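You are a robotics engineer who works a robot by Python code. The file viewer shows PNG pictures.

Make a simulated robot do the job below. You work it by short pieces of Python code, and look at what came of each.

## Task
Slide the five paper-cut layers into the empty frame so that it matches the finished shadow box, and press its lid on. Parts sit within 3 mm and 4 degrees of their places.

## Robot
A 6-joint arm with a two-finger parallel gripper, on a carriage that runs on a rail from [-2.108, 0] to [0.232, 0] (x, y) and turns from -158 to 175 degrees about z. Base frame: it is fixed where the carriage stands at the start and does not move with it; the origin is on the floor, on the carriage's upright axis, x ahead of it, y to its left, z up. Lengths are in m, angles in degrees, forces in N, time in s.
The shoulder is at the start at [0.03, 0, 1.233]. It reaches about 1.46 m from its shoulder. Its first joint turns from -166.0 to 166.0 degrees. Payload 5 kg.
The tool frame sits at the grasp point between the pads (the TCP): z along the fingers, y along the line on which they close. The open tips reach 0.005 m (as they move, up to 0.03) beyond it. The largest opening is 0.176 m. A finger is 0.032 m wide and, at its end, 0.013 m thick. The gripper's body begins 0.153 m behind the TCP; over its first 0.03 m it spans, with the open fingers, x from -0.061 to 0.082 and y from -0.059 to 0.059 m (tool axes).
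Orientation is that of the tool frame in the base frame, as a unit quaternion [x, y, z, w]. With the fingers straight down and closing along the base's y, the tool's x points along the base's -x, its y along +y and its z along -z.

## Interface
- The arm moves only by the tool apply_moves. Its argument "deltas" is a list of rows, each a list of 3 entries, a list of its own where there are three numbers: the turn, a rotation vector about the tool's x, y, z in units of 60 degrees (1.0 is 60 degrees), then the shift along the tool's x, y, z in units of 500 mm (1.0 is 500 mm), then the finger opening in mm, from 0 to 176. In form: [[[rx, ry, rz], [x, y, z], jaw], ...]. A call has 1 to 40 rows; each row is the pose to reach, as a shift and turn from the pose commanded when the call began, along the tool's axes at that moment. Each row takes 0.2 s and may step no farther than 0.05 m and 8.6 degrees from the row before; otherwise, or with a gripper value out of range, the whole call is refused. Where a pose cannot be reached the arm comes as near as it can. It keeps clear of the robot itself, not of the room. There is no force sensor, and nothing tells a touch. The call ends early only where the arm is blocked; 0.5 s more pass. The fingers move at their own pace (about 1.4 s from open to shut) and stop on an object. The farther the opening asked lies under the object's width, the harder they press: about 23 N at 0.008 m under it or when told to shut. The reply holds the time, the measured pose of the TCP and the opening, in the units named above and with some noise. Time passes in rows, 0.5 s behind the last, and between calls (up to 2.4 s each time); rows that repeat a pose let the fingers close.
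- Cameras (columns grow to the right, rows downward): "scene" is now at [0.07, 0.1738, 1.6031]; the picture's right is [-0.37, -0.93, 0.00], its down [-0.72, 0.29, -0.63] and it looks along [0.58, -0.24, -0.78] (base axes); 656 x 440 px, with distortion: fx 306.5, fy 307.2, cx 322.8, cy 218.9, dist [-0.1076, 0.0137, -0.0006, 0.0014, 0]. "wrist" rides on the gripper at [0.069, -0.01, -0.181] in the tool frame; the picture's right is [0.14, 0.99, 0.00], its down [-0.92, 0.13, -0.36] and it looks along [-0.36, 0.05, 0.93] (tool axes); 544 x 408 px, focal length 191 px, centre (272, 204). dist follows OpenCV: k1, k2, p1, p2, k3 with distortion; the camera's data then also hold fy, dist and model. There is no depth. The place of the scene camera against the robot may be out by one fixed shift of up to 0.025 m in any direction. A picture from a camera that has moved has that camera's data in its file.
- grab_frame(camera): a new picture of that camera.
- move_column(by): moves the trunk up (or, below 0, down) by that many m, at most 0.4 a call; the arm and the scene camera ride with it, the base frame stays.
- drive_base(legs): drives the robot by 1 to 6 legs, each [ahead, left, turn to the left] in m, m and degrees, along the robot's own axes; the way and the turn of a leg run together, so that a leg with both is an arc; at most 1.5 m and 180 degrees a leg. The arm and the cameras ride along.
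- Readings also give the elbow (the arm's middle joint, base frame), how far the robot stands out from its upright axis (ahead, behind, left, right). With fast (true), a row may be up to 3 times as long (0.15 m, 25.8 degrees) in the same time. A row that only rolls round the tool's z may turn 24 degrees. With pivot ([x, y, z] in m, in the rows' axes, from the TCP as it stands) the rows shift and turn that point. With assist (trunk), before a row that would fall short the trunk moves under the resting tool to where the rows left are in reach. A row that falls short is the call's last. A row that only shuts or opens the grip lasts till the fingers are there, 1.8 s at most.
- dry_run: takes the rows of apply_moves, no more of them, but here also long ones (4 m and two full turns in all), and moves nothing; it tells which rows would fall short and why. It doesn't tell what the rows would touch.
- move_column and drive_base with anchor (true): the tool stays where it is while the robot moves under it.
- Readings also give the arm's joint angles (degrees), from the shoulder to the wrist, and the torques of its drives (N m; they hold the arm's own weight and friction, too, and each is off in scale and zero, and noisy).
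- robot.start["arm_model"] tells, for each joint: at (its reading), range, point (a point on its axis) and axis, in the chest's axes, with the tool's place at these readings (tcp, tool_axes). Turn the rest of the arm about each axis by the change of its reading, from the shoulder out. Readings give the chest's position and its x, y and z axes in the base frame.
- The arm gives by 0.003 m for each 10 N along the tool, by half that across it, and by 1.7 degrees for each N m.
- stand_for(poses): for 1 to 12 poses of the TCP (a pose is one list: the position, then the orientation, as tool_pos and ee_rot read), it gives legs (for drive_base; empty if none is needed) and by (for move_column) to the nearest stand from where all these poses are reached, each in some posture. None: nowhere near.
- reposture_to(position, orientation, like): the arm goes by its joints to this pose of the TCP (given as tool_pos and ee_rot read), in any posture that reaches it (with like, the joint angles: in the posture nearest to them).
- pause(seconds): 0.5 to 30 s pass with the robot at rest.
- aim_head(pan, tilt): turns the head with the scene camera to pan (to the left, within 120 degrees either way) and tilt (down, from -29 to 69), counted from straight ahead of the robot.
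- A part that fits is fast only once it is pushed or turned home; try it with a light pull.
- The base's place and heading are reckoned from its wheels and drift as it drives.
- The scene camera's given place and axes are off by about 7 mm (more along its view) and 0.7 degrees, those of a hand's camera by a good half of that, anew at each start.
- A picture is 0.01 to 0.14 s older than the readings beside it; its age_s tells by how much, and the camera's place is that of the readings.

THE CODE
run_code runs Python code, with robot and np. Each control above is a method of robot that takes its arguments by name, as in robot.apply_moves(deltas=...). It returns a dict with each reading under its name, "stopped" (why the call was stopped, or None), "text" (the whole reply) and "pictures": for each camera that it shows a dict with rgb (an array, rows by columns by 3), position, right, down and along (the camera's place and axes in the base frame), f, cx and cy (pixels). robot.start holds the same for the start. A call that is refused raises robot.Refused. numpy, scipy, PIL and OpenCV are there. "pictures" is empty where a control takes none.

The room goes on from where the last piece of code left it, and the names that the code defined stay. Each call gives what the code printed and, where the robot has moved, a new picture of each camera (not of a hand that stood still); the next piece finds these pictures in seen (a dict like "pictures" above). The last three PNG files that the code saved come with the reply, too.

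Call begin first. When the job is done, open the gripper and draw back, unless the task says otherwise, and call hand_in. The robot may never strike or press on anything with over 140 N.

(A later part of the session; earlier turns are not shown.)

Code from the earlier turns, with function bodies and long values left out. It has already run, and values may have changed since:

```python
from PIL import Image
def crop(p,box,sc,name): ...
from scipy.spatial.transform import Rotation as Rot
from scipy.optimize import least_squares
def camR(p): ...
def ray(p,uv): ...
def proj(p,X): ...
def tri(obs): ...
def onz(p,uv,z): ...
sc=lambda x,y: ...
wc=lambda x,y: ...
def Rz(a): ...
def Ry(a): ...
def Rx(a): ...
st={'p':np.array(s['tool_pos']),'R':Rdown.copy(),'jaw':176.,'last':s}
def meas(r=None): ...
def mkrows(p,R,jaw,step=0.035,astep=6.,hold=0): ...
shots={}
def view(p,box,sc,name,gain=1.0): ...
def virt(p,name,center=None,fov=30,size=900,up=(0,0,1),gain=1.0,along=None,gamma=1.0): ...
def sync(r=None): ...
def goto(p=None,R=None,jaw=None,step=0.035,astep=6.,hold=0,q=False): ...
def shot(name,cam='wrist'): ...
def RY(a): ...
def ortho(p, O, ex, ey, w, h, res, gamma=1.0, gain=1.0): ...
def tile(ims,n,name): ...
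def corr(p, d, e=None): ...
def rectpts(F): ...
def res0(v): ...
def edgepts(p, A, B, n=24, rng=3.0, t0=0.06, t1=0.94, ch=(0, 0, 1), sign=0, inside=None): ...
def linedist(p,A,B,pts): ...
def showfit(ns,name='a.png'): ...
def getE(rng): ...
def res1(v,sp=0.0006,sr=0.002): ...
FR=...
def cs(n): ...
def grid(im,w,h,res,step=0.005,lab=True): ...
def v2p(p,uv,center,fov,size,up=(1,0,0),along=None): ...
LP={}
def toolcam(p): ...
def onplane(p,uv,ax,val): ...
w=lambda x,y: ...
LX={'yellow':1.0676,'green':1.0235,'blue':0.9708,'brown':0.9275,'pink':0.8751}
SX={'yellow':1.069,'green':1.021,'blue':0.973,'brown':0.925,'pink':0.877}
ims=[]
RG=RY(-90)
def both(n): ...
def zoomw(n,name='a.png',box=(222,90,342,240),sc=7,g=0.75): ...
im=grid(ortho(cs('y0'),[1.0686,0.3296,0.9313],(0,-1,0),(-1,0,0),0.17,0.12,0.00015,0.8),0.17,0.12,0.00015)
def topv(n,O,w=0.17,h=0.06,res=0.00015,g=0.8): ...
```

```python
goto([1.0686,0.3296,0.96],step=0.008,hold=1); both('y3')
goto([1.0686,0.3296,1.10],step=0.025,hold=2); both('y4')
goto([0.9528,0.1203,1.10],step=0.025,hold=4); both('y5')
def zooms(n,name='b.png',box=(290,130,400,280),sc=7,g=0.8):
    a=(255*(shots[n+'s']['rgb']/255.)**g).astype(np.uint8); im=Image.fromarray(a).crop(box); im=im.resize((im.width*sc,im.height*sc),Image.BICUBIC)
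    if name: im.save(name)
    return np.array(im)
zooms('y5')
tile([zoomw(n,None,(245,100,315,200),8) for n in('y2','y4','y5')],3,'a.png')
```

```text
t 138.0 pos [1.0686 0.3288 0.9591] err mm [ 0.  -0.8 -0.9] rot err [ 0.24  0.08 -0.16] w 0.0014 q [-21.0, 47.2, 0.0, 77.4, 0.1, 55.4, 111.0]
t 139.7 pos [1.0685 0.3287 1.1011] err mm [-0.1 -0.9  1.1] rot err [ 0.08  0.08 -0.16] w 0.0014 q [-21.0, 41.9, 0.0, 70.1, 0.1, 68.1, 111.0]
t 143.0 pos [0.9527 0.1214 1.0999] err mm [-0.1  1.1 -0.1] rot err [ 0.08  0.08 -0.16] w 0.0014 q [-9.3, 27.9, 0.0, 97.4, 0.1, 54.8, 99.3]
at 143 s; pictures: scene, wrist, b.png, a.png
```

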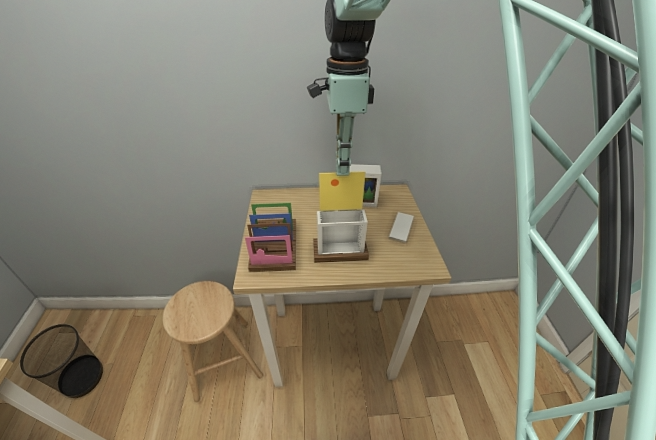

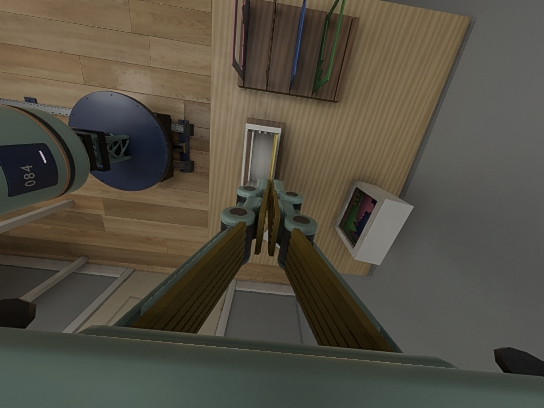

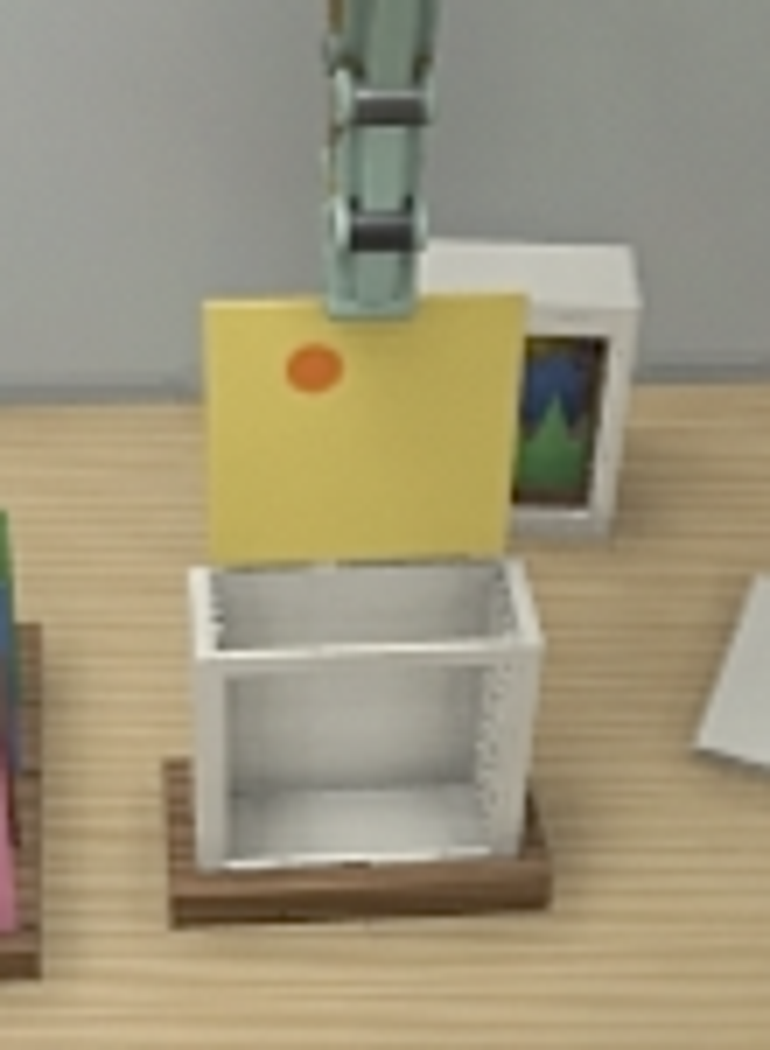

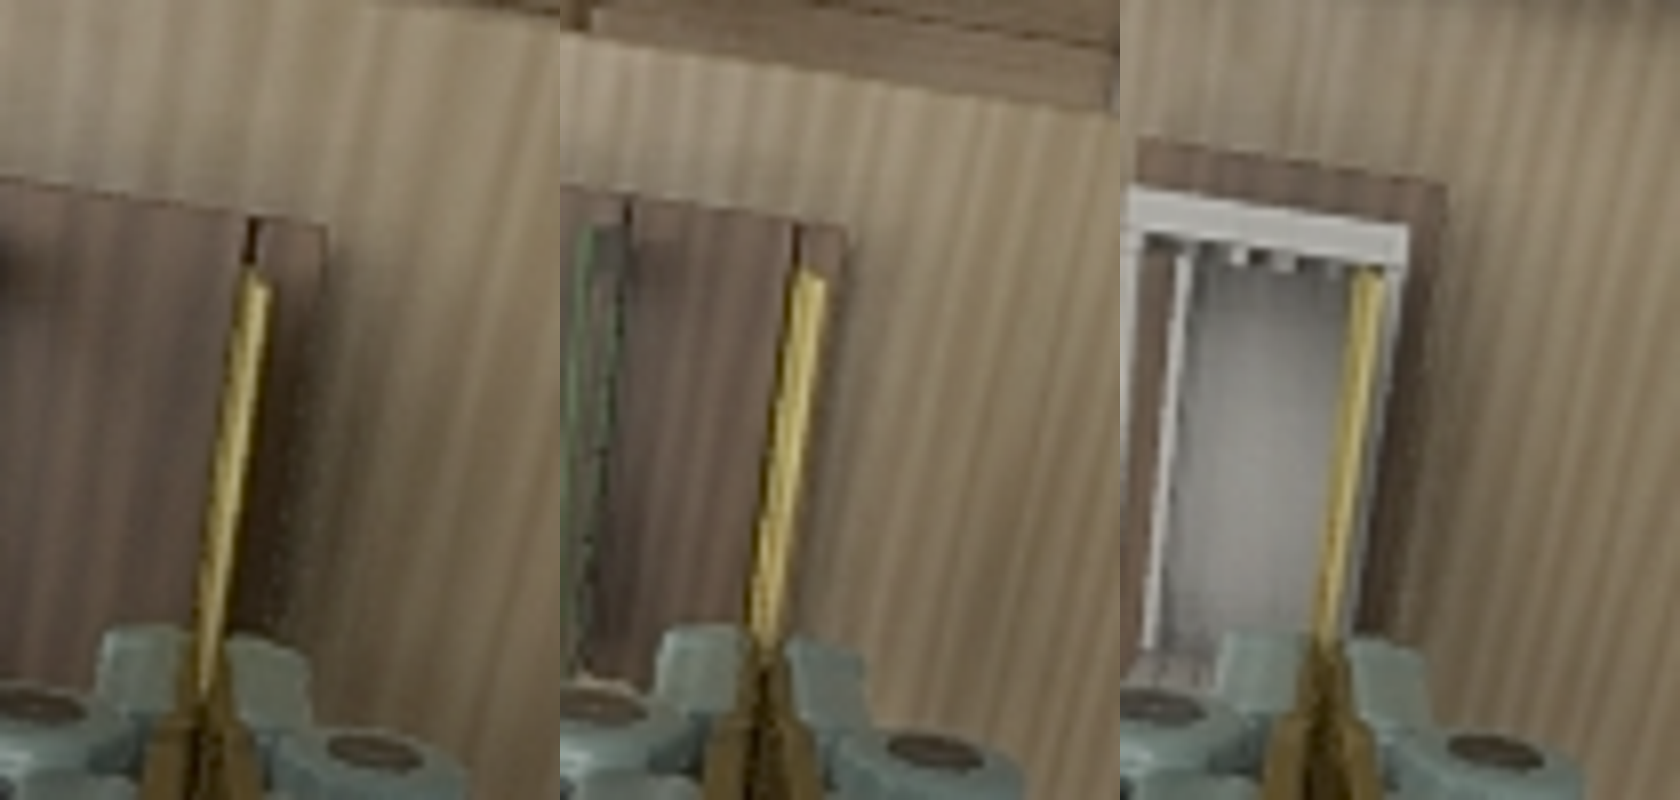

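```python
Sx=shots['y5s']; print({k:v for k,v in Sx.items() if k in('position','along','right')})
C=rectpts(FR)
z=lambda x,y:(290+x/7-.5,130+y/7-.5)
P3=[C[0],C[1],C[2],C[3]]; P2=[z(197,655),z(542,640),z(520,559),z(190,568)]
print(proj(Sx,np.array(P3))-np.array(P2))
big=Image.fromarray(Sx['rgb']).crop((220,170,460,300)).resize((1680,910),Image.BICUBIC); big.save('a.png')
```

```text
{'position': array([0.27  , 0.204 , 1.5053]), 'right': array([-0.0543, -0.9985,  0.    ]), 'along': array([ 0.7654, -0.0416, -0.6422])}
[[-2.2312  4.2895]
 [-1.4745  4.5662]
 [-1.5112  3.1702]
 [-1.9678  3.5537]]
at 143 s; pictures: a.png
```

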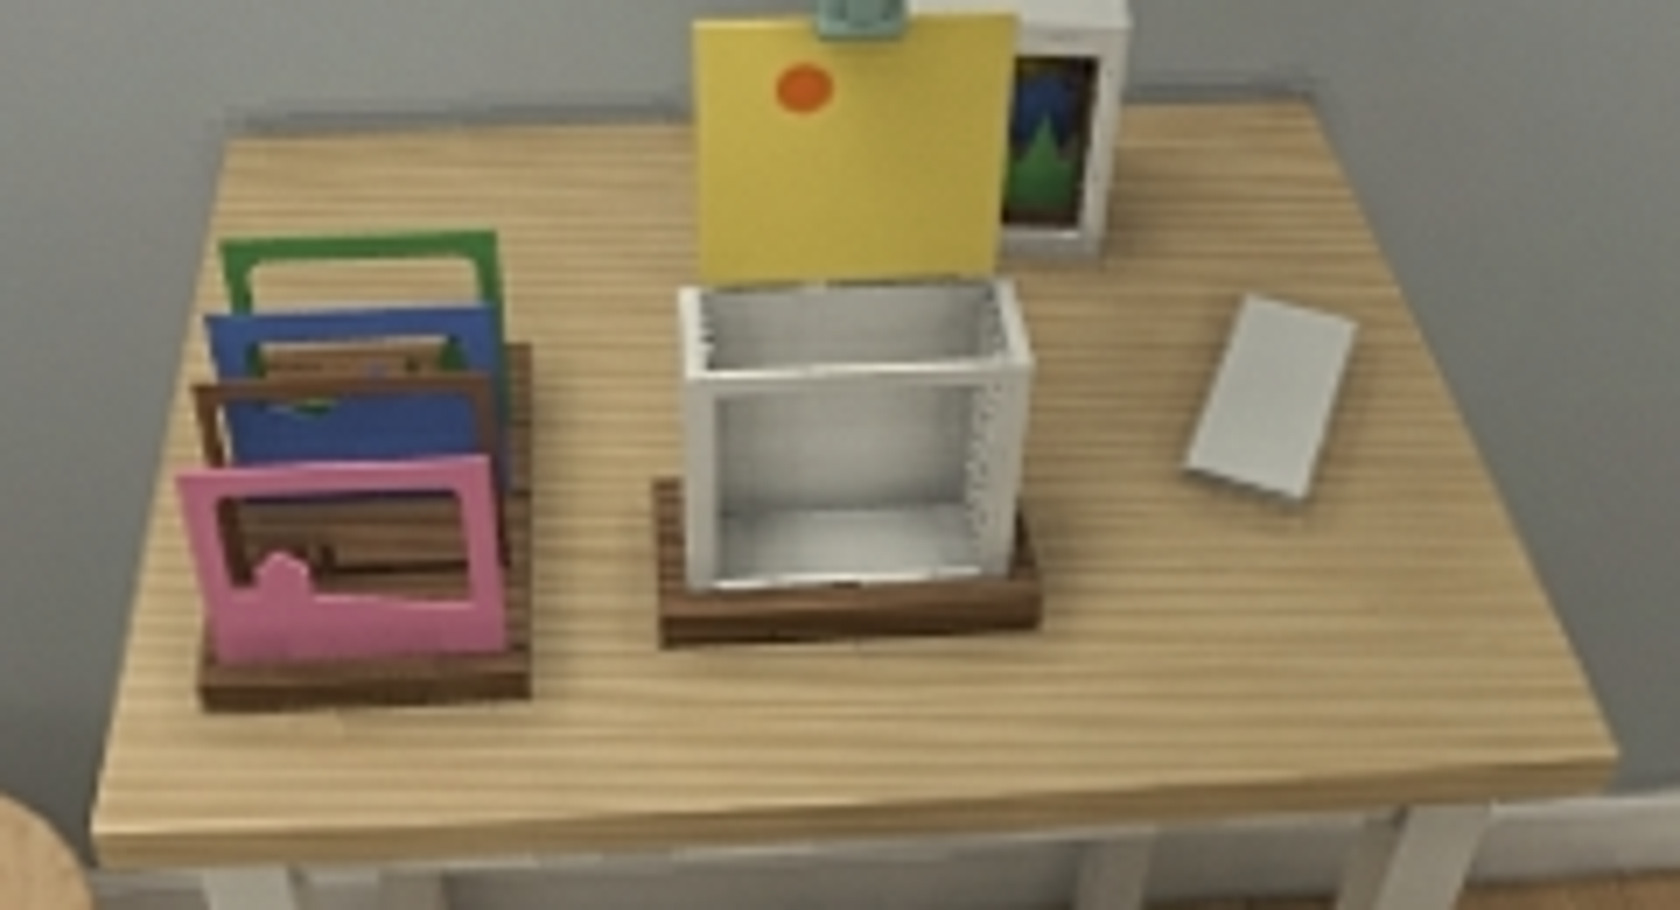

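```python
z=lambda x,y:(220+x/7-.5,170+y/7-.5)
P3=np.array([C[0],C[1],LP['greenL'],LP['greenR'],LP['blueL'],LP['brownL'],LP['pinkL'],LP['pinkR'],LP['rackFL'],LP['rackFR'],LP['tableFL']])
P2=np.array([z(686,376),z(1033,360),z(218,241),z(497,231),z(204,317),z(190,385),z(176,474),z(490,455),z(197,683),z(531,669),z(91,831)])
def rs(v): return np.r_[(proj(corr(Sx,v),P3)-P2).ravel()/0.4,v[:3]/0.015,v[3:]/0.015]
o2=least_squares(rs,np.zeros(6),x_scale=0.001); SE=o2.x; print(SE,np.round(o2.fun*.4,1))
def ss(n): return corr(shots[n+'s'],SE)
def front(n,x,y,zc,w=0.18,h=0.24,res=0.0004,g=0.8): return grid(ortho(ss(n),[x,y,zc],(0,-1,0),(0,0,-1),w,h,res,g),w,h,res)
tile([front(n,shots[n]['cp'][0],shots[n]['cp'][1],shots[n]['cp'][2]-0.05) for n in('y1','y2','y3','y4','y5')],5,'a.png')
tile([zoomw(n,None,(255,120,295,215),9) for n in('y1','y2','y3','y4','y5')],5,'b.png')
```

```text
[-0.0086  0.0073 -0.0068 -0.0047  0.004   0.0058] [-0.1  0.  -0.1  0.2  0.2 -0.1 -0.1 -0.3  0.1 -0.4  0.3 -0.5 -0.1 -0.5 -0.4  0.1  0.1  0.4 -0.5  0.3  0.7  0.7 -0.2  0.2 -0.2 -0.1  0.1  0.2]
at 143 s; pictures: b.png
```

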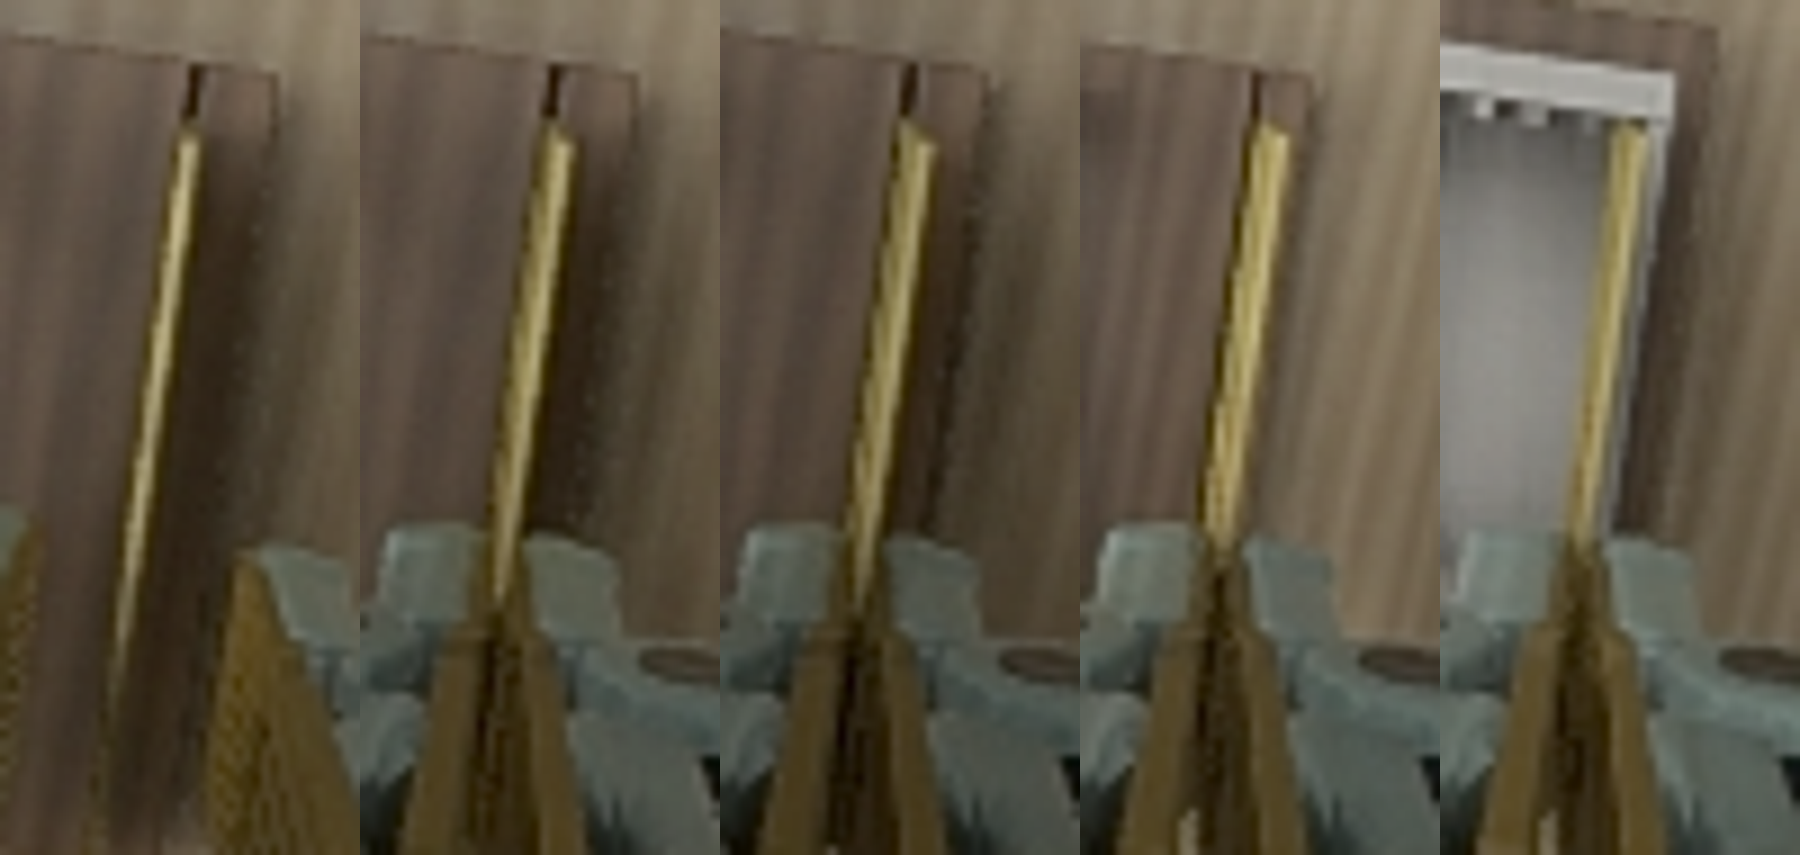

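View /workdir/runs/start0/a.png

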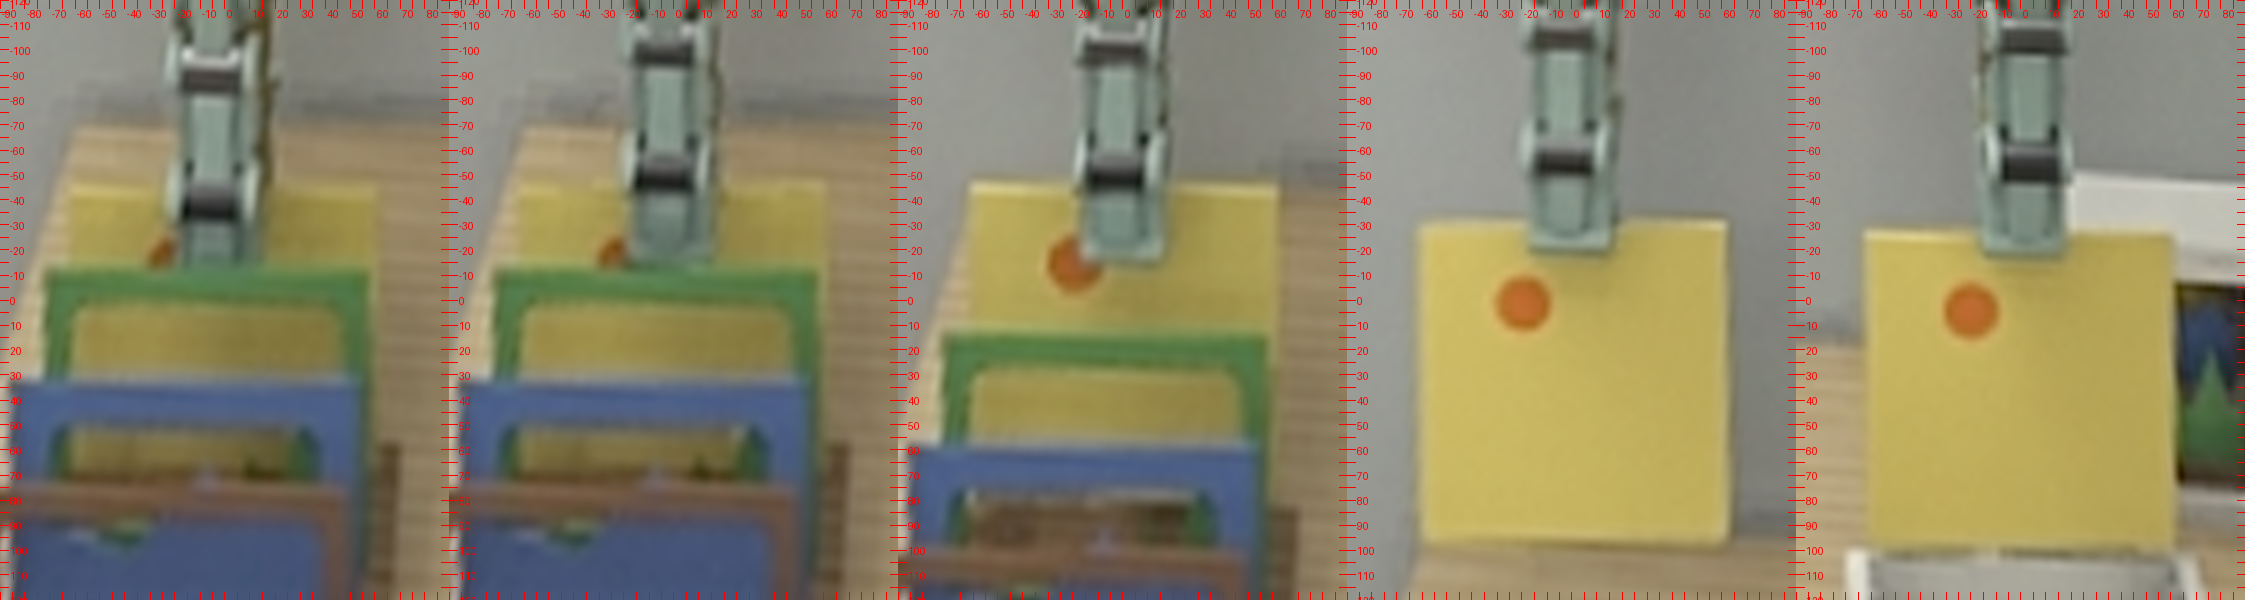

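```python
def fitframe(p,rng=2.5,edges=(0,1,2,3),trange=None,verbose=True):
    # camera shift (world x,y) that puts the rim's visible edges on the model
    C=rectpts(FR); d=np.zeros(6)
    for it in range(2):
        q=corr(p,np.zeros(6),d)
        EE={i:edgepts(q,C[i],C[(i+1)%4],rng=rng,sign=1,inside=C.mean(0),ch=(-0.3,0,1.3),**(trange or {}).get(i,{})) for i in edges}
        def r_(v):
            q=corr(p,np.zeros(6),v)
            return np.concatenate([(linedist(q,C[i],C[(i+1)%4],EE[i])-0.18)/0.3 for i in edges if len(EE[i])]+[v[:3]/0.001,v[3:]/0.002])
        oo=least_squares(r_,d,x_scale=0.001,loss='soft_l1'); d=oo.x
    if verbose: print('cam corr mm',(d[:3]*1000).round(2),'deg',np.degrees(d[3:]).round(2),'rms',oo.fun.std().round(2))
    return corr(p,np.zeros(6),d)
TR={0:dict(t0=0.03,t1=0.55),2:dict(t0=0.55,t1=0.97)}
q5=fitframe(cs('y5'),edges=(0,2,3),trange=TR); print(q5['position'])
a=grid(ortho(q5,[FR[0],FR[1]+0.04,0.946],(0,-1,0),(-1,0,0),0.08,0.08,0.0001,0.8),0.08,0.08,0.0001)
b=grid(ortho(ss('y5'),[0.9528,FR[1],0.96],(0,-1,0),(0,0,-1),0.16,0.08,0.0001*1.6,0.8),0.16,0.08,0.00016)
Image.fromarray(a).save('a.png'); Image.fromarray(b).save('b.png')
def lay_scene(n,x,y,ztop,H,ch,sg=1):
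    p=ss(n); out=[]
    for yy in(y+0.061,y-0.061):
        A=np.array([x,yy,ztop-0.004]);B=np.array([x,yy,ztop-H+0.004])
        pts=edgepts(p,A,B,n=30,rng=2.5,ch=ch,sign=sg,inside=np.array([x,y,ztop-H/2]))
        X=np.array([onplane(p,uv,0,x) for uv in pts]); k=np.polyfit(X[:,2]-0.944,X[:,1]-y,1)
        print('edge at rim height %.2f mm, slope %.2f deg, n %d, sd %.2f'%(k[1]*1000,np.degrees(k[0]),len(X),1000*np.std(np.polyval(k,X[:,2]-0.944)-X[:,1]+y)))
lay_scene('y5',0.9528,0.1225,1.077,0.127,(0.5,0.7,-1.2))
p=ss('y5'); 
for i in (1,3):
    pts=edgepts(p,C[i],C[(i+1)%4],n=12,rng=2,sign=1,inside=C.mean(0),ch=(-0.3,0,1.3)); print(i,[round(1000*(onplane(p,uv,2,0.944)[1]-0.1225),1) for uv in pts])
```

```text
cam corr mm [-0.85 -0.21 -0.67] deg [-0.01  0.05  0.02] rms 0.4
[0.9474 0.1857 1.2775]
edge at rim height 58.73 mm, slope 0.61 deg, n 30, sd 0.20
edge at rim height -64.25 mm, slope 0.48 deg, n 30, sd 0.24
1 [np.float64(-72.2), np.float64(-72.2), np.float64(-72.2), np.float64(-72.2), np.float64(-72.2), np.float64(-72.2), np.float64(-72.2), np.float64(-72.2), np.float64(-72.2), np.float64(-72.2), np.float64(-72.5), np.float64(-72.5)]
3 [np.float64(67.5), np.float64(67.5), np.float64(67.8), np.float64(67.8), np.float64(67.8), np.float64(67.2), np.float64(66.9), np.float64(66.9), np.float64(67.2), np.float64(67.2), np.float64(67.2), np.float64(67.5)]
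at 143 s; pictures: a.png, b.png
```

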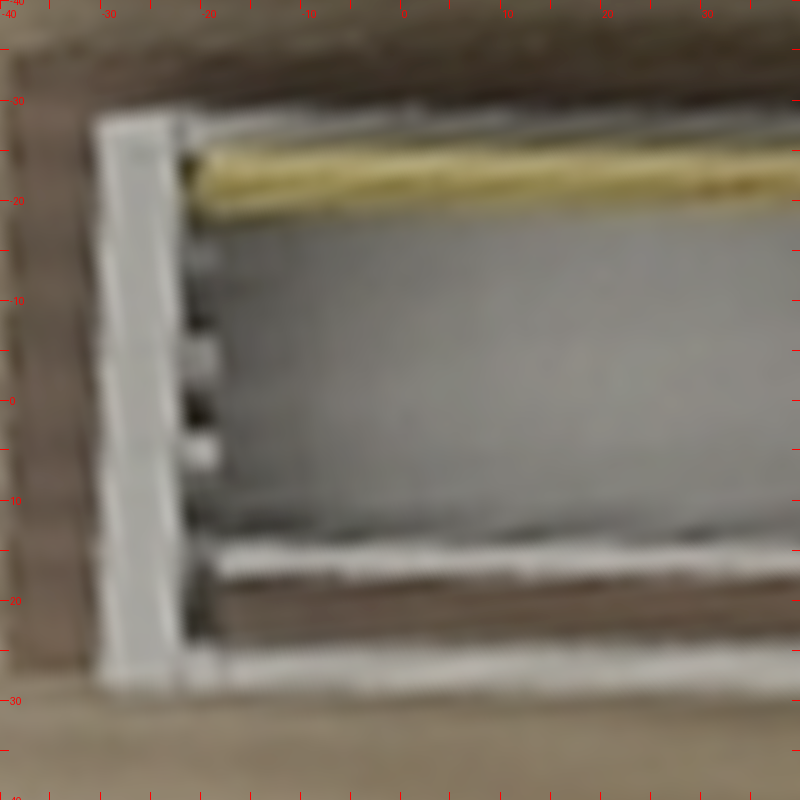

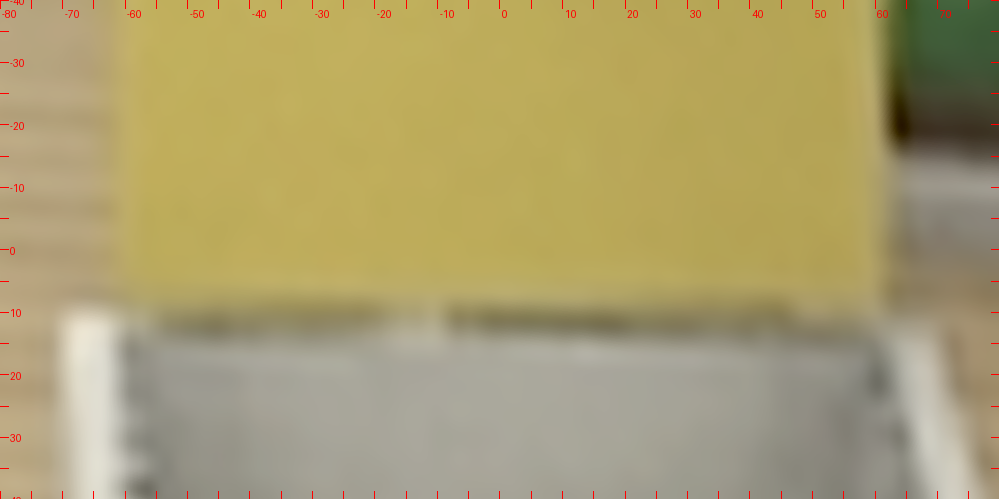

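```python
goto([0.9528,0.1204,1.078],step=0.003,hold=2); both('y6')
tile([front(n,0.9528,0.1203,1.0,h=0.26) for n in('y5','y6')],2,'a.png')
tile([zoomw(n,None,(245,110,305,215),8) for n in('y5','y6')],2,'b.png')
```

```text
t 145.1 pos [0.9532 0.1196 1.0787] err mm [ 0.4 -0.8  0.7] rot err [ 0.24  0.08 -0.16] w 0.0014 q [-9.3, 28.8, 0.0, 98.7, 0.1, 52.5, 99.3]
at 145 s; pictures: scene, wrist, a.png, b.png
```

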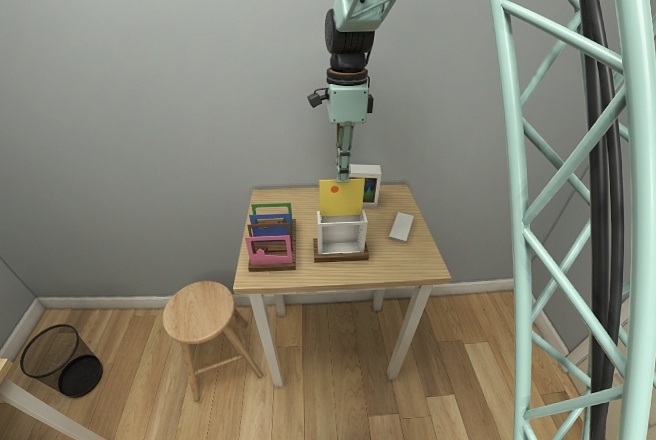

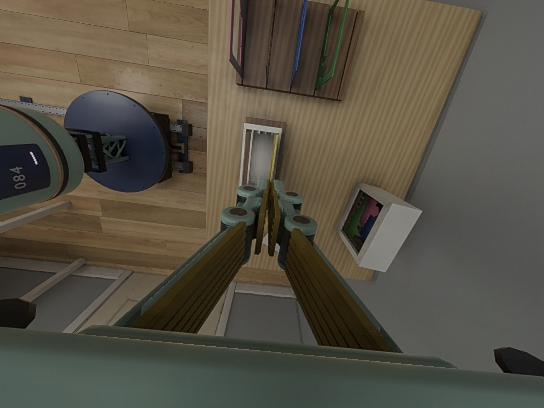

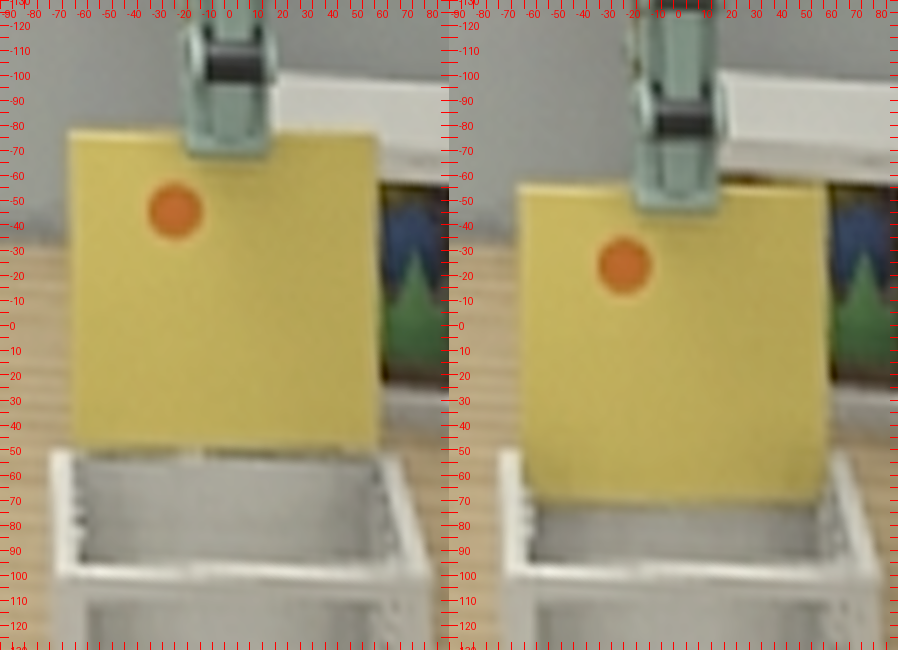

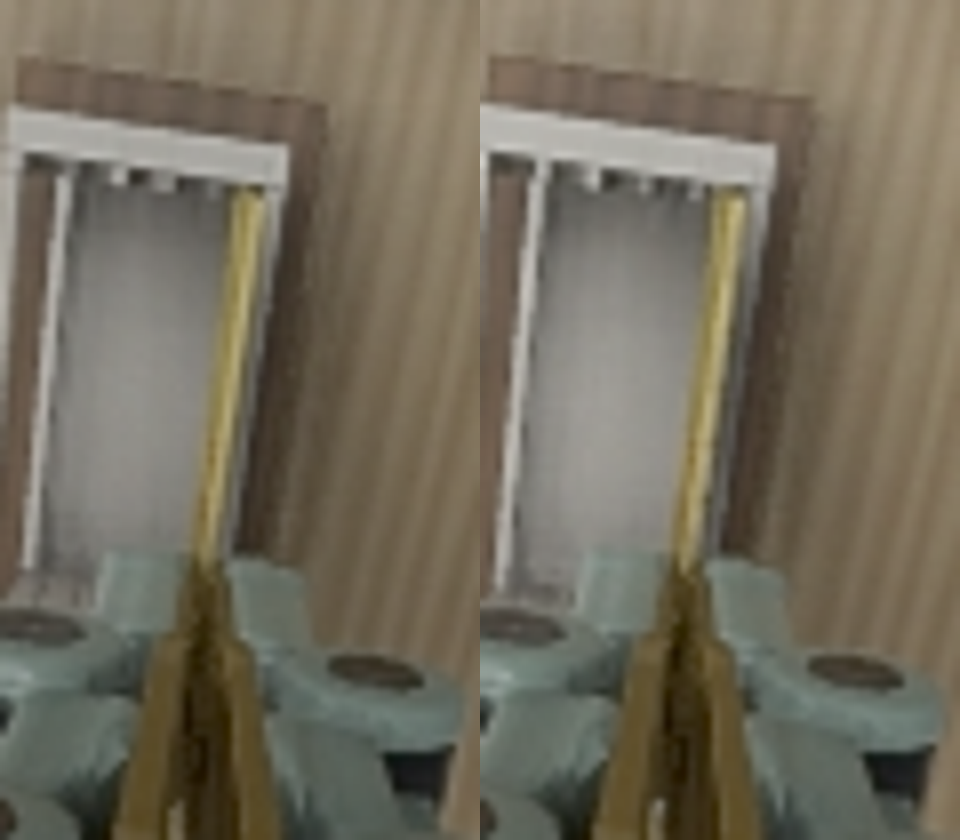

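```python
goto([0.9528,0.1204,1.02],step=0.005,hold=1); both('y7')
goto([0.9528,0.1204,0.971],step=0.005,hold=2); both('y8')
tile([front(n,0.9528,0.1203,0.92,h=0.26) for n in('y7','y8')],2,'a.png')
```

```text
t 148.0 pos [0.9535 0.1196 1.0222] err mm [ 0.7 -0.8  2.2] rot err [ 0.24  0.08 -0.16] w 0.0014 q [-9.2, 31.8, 0.0, 101.5, 0.1, 46.7, 99.2]
t 150.5 pos [0.9535 0.1202 0.9703] err mm [ 0.7 -0.2 -0.7] rot err [ 0.08  0.08 -0.16] w 0.0014 q [-9.2, 34.7, 0.0, 103.5, 0.1, 41.9, 99.2]
at 151 s; pictures: scene, wrist, a.png
```

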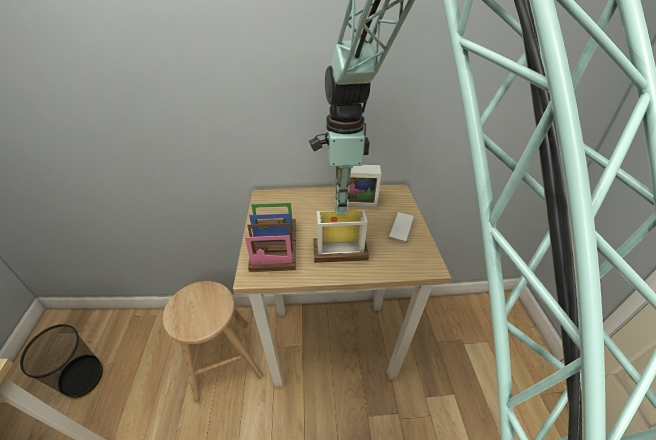

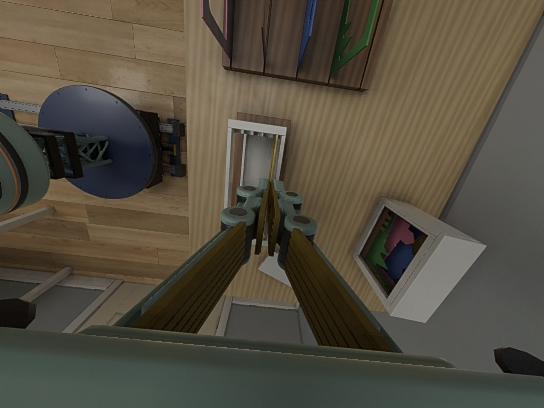

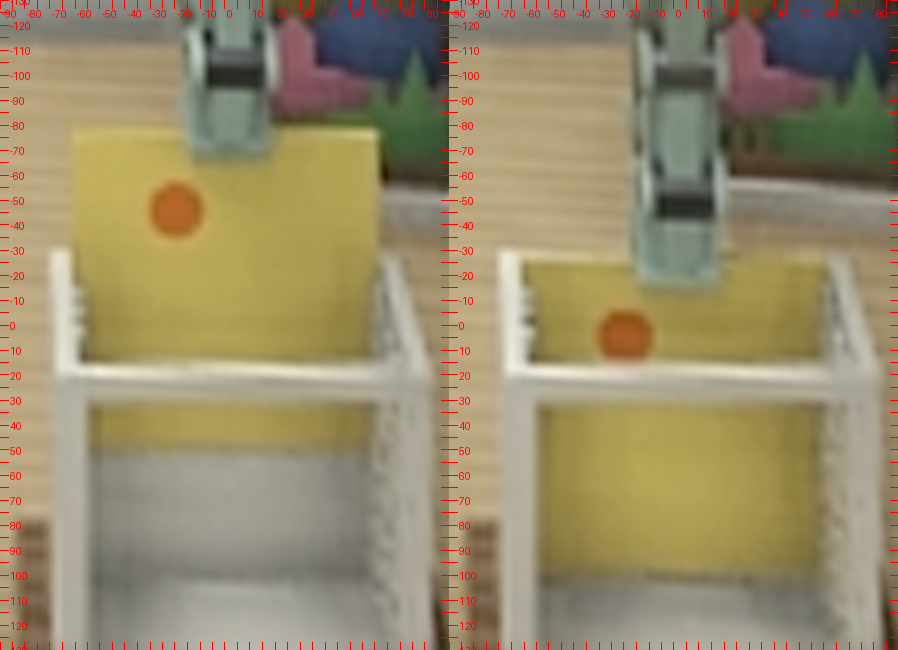

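```python
goto(jaw=14,hold=2)
goto([0.9528,0.1204,0.99],step=0.01)
goto([0.925,0.065,0.99],jaw=60,hold=3); both('y9')
q=fitframe(cs('y9'))
a=grid(ortho(q,[FR[0],FR[1],0.940],(0,-1,0),(-1,0,0),0.16,0.08,0.00012,0.8),0.16,0.08,0.00012); Image.fromarray(a).save('a.png')
tile([front(n,0.9528,0.1203,0.90,h=0.2) for n in('y8','y9')],2,'b.png')
```

```text
t 152.1 pos [0.9523 0.1202 0.9712] err mm [-0.5 -0.2  0.2] rot err [ 0.16  0.   -0.16] w 0.0144 q [-9.2, 34.5, 0.0, 103.6, 0.1, 41.8, 99.2]
t 152.9 pos [0.9516 0.1201 0.9895] err mm [-1.2 -0.3 -0.5] rot err [ 0.16 -0.16 -0.16] w 0.0144 q [-9.3, 33.4, 0.0, 103.0, 0.1, 43.5, 99.2]
t 154.0 pos [0.924  0.0662 0.9908] err mm [-1.   1.2  0.8] rot err [ 0.16 -0.16 -0.  ] w 0.0599 q [-5.3, 31.1, 0.0, 107.8, 0.1, 40.8, 95.2]
cam corr mm [ 0.06 -0.32  0.75] deg [-0.03  0.    0.06] rms 1.15
at 154 s; pictures: scene, wrist, a.png, b.png
```

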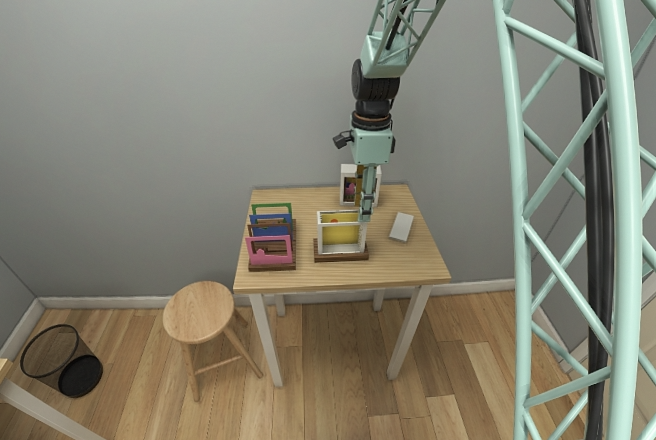

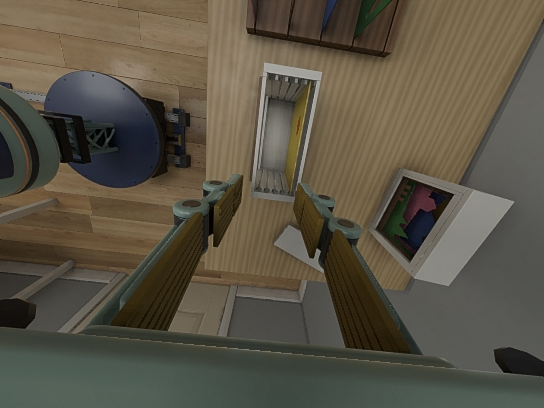

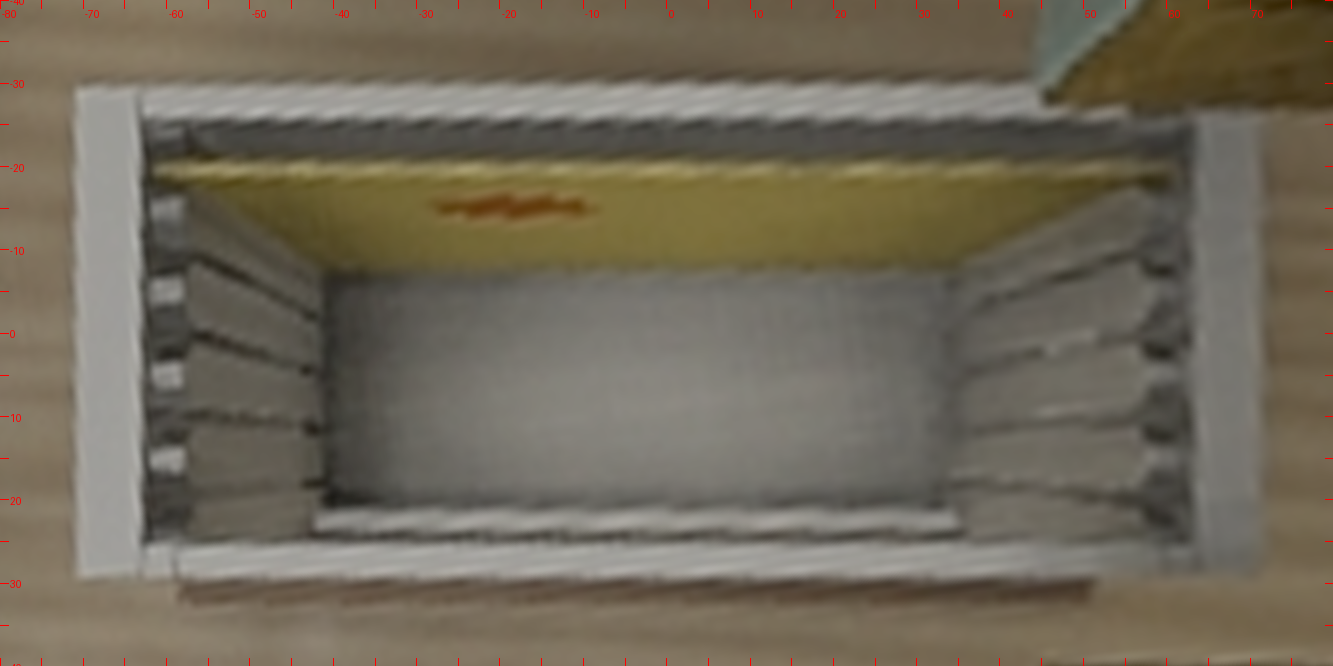

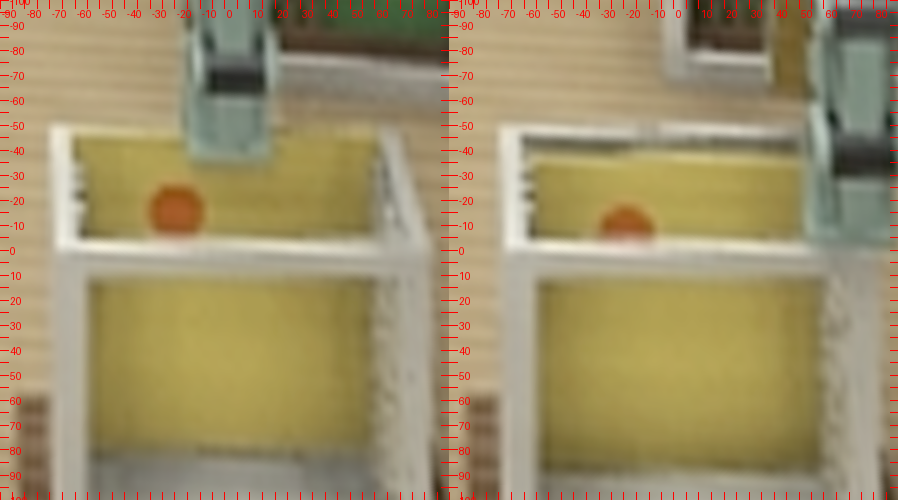

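```python
def smooth(p,vmax=0.04,hold=2,R=None,q=False,ramp=1.0):
    # straight move with gentle speed ramps, split into calls that each start and end at rest
    p=np.array(p,float); R=st['R'] if R is None else R
    L=np.linalg.norm(p-st['p']); ang=np.linalg.norm(Rot.from_matrix(st['R'].T@R).as_rotvec(degrees=True))
    T=max(L/vmax,ang/15.)+ramp; n=int(np.ceil(T/0.2))
    if n+hold>40:
        Rm=st['R']@Rot.from_rotvec(Rot.from_matrix(st['R'].T@R).as_rotvec()/2).as_matrix()
        smooth((st['p']+p)/2,vmax,0,Rm,True,ramp); return smooth(p,vmax,hold,R,q,ramp)
    t=(np.arange(n)+.5)*0.2; v=np.minimum(1,np.minimum(t,n*.2-t)/ramp); v=np.sin(v*np.pi/2)**2+1e-3; f=np.cumsum(v)/v.sum()
    d=st['R'].T@(p-st['p']); rv=Rot.from_matrix(st['R'].T@R).as_rotvec(degrees=True)
    rows=[[list(map(float,rv*k/60)),list(map(float,d*k/.5)),float(st['jaw'])] for k in f]; rows+=[rows[-1]]*hold
    r=robot.apply_moves(deltas=rows); st['last']=r; mp,mR=meas(r)
    if r['stopped'] or any('out of reach' in k for k in r):
        print(r['text']); sync(); raise RuntimeError('move fell short / stopped')
    st['p'],st['R']=p,R
    if not q: print('t',r['t'],'pos',mp,'err mm',np.round((mp-p)*1000,1),'rot err',np.round(Rot.from_matrix(mR@R.T).as_rotvec(degrees=True),2),'w',r['gripper_width'],'tau',r['joint torques'])
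    return r
goto([0.925,0.065,1.0])
goto([0.9722,0.3296,1.0],jaw=20,hold=2)
goto([0.9722,0.3296,0.962],hold=3); both('b0')
goto([0.9722,0.3296,0.938],step=0.012,hold=3); both('b1')
tile([topv(n,[0.9722,0.3296,0.9313]) for n in('b0','b1')],1,'a.png')
```

```text
t 154.6 pos [0.9247 0.0636 0.9994] err mm [-0.3 -1.4 -0.6] rot err [ 0.08 -0.08 -0.16] w 0.0597 q [-5.3, 30.6, 0.0, 107.4, 0.0, 41.9, 95.3]
t 156.8 pos [0.9707 0.3286 0.9993] err mm [-1.5 -1.  -0.7] rot err [-0.24 -0.08 -0.16] w 0.02 q [-23.5, 38.4, 0.0, 91.1, -0.2, 50.5, 113.7]
t 157.9 pos [0.9703 0.3295 0.9621] err mm [-1.9 -0.1  0.1] rot err [ 0.16 -0.16 -0.  ] w 0.0194 q [-23.5, 40.3, 0.0, 92.5, -0.1, 47.1, 113.5]
t 159.2 pos [0.9705 0.3305 0.938 ] err mm [-1.7  0.9  0. ] rot err [ 0.16 -0.16 -0.  ] w 0.0194 q [-23.5, 41.6, 0.0, 93.3, -0.1, 45.0, 113.5]
at 159 s; pictures: scene, wrist, a.png
```

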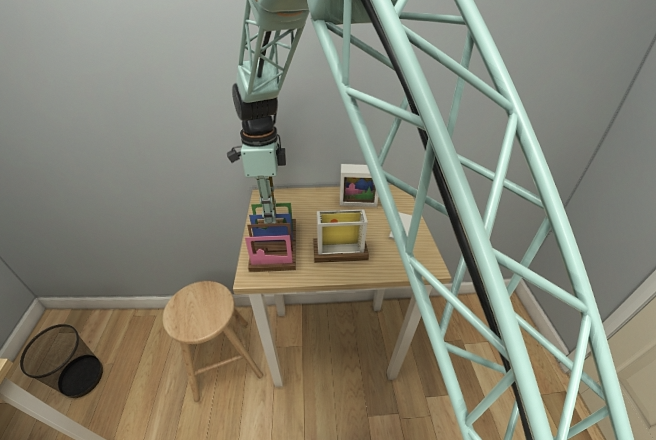

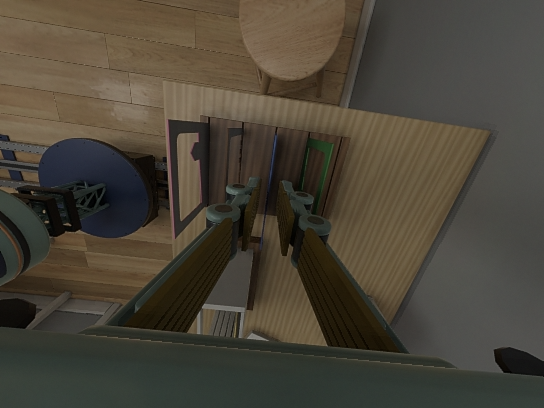

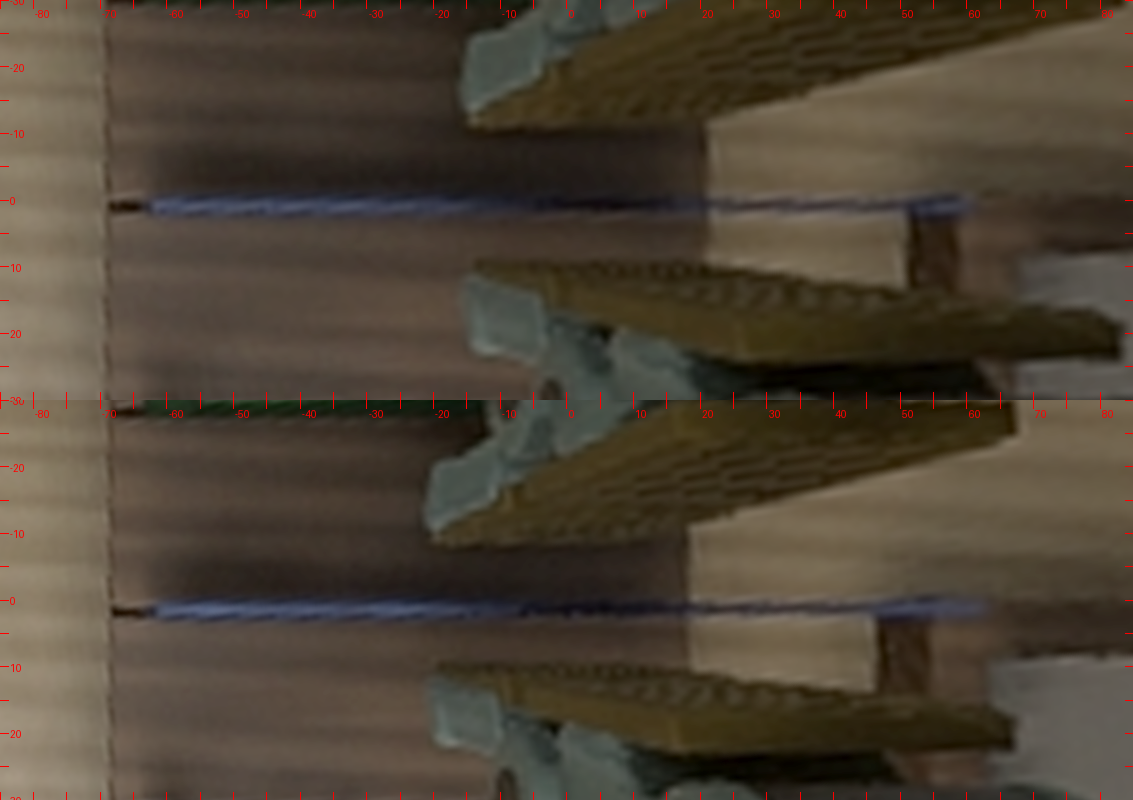

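```python
st['p']=st['p']+[-0.0012,0,0]   # tracked pose: readings sit 1.2 mm behind it
goto([0.9726,0.3296,0.938],hold=3)
goto(jaw=0,hold=4); both('b2')
smooth([0.9726,0.3296,0.945]); both('b3')
r=robot.pause(seconds=5); both('b4')
goto([0.9726,0.3296,0.940]);goto([0.9726,0.3296,0.945],hold=2); both('b5')
tile([front(n,0.9726,0.3296,0.92,w=0.16,h=0.1,res=0.00035) for n in('b2','b3','b4','b5')],4,'a.png')
tile([zoomw(n,None,(255,120,295,215),9) for n in('b2','b3','b4','b5')],4,'b.png')
```

```text
t 160.1 pos [0.9733 0.3293 0.9381] err mm [ 0.7 -0.3  0.1] rot err [ 0.16 -0.16 -0.  ] w 0.0194 q [-23.5, 41.7, 0.0, 93.1, -0.1, 45.1, 113.5]
t 161.7 pos [0.9732 0.3293 0.9381] err mm [ 0.6 -0.3  0.1] rot err [0.16 0.   0.08] w 0.0013 q [-23.4, 41.7, 0.0, 93.1, -0.1, 45.2, 113.4]
t 163.4 pos [0.9735 0.3284 0.9447] err mm [ 0.9 -1.2 -0.3] rot err [0.16 0.   0.08] w 0.0013 tau [4.71, -63.78, -4.74, -18.31, -0.06, 0.17, -0.53]
t 169.0 pos [0.9729 0.3291 0.9403] err mm [ 0.3 -0.5  0.3] rot err [0.16 0.   0.08] w 0.0013 q [-23.4, 41.6, 0.0, 92.9, 0.0, 45.5, 113.4]
t 169.7 pos [0.9734 0.3295 0.9448] err mm [ 0.8 -0.1 -0.2] rot err [0.16 0.   0.08] w 0.0013 q [-23.4, 41.3, 0.0, 92.8, -0.1, 45.8, 113.4]
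at 170 s; pictures: scene, wrist, a.png, b.png
```

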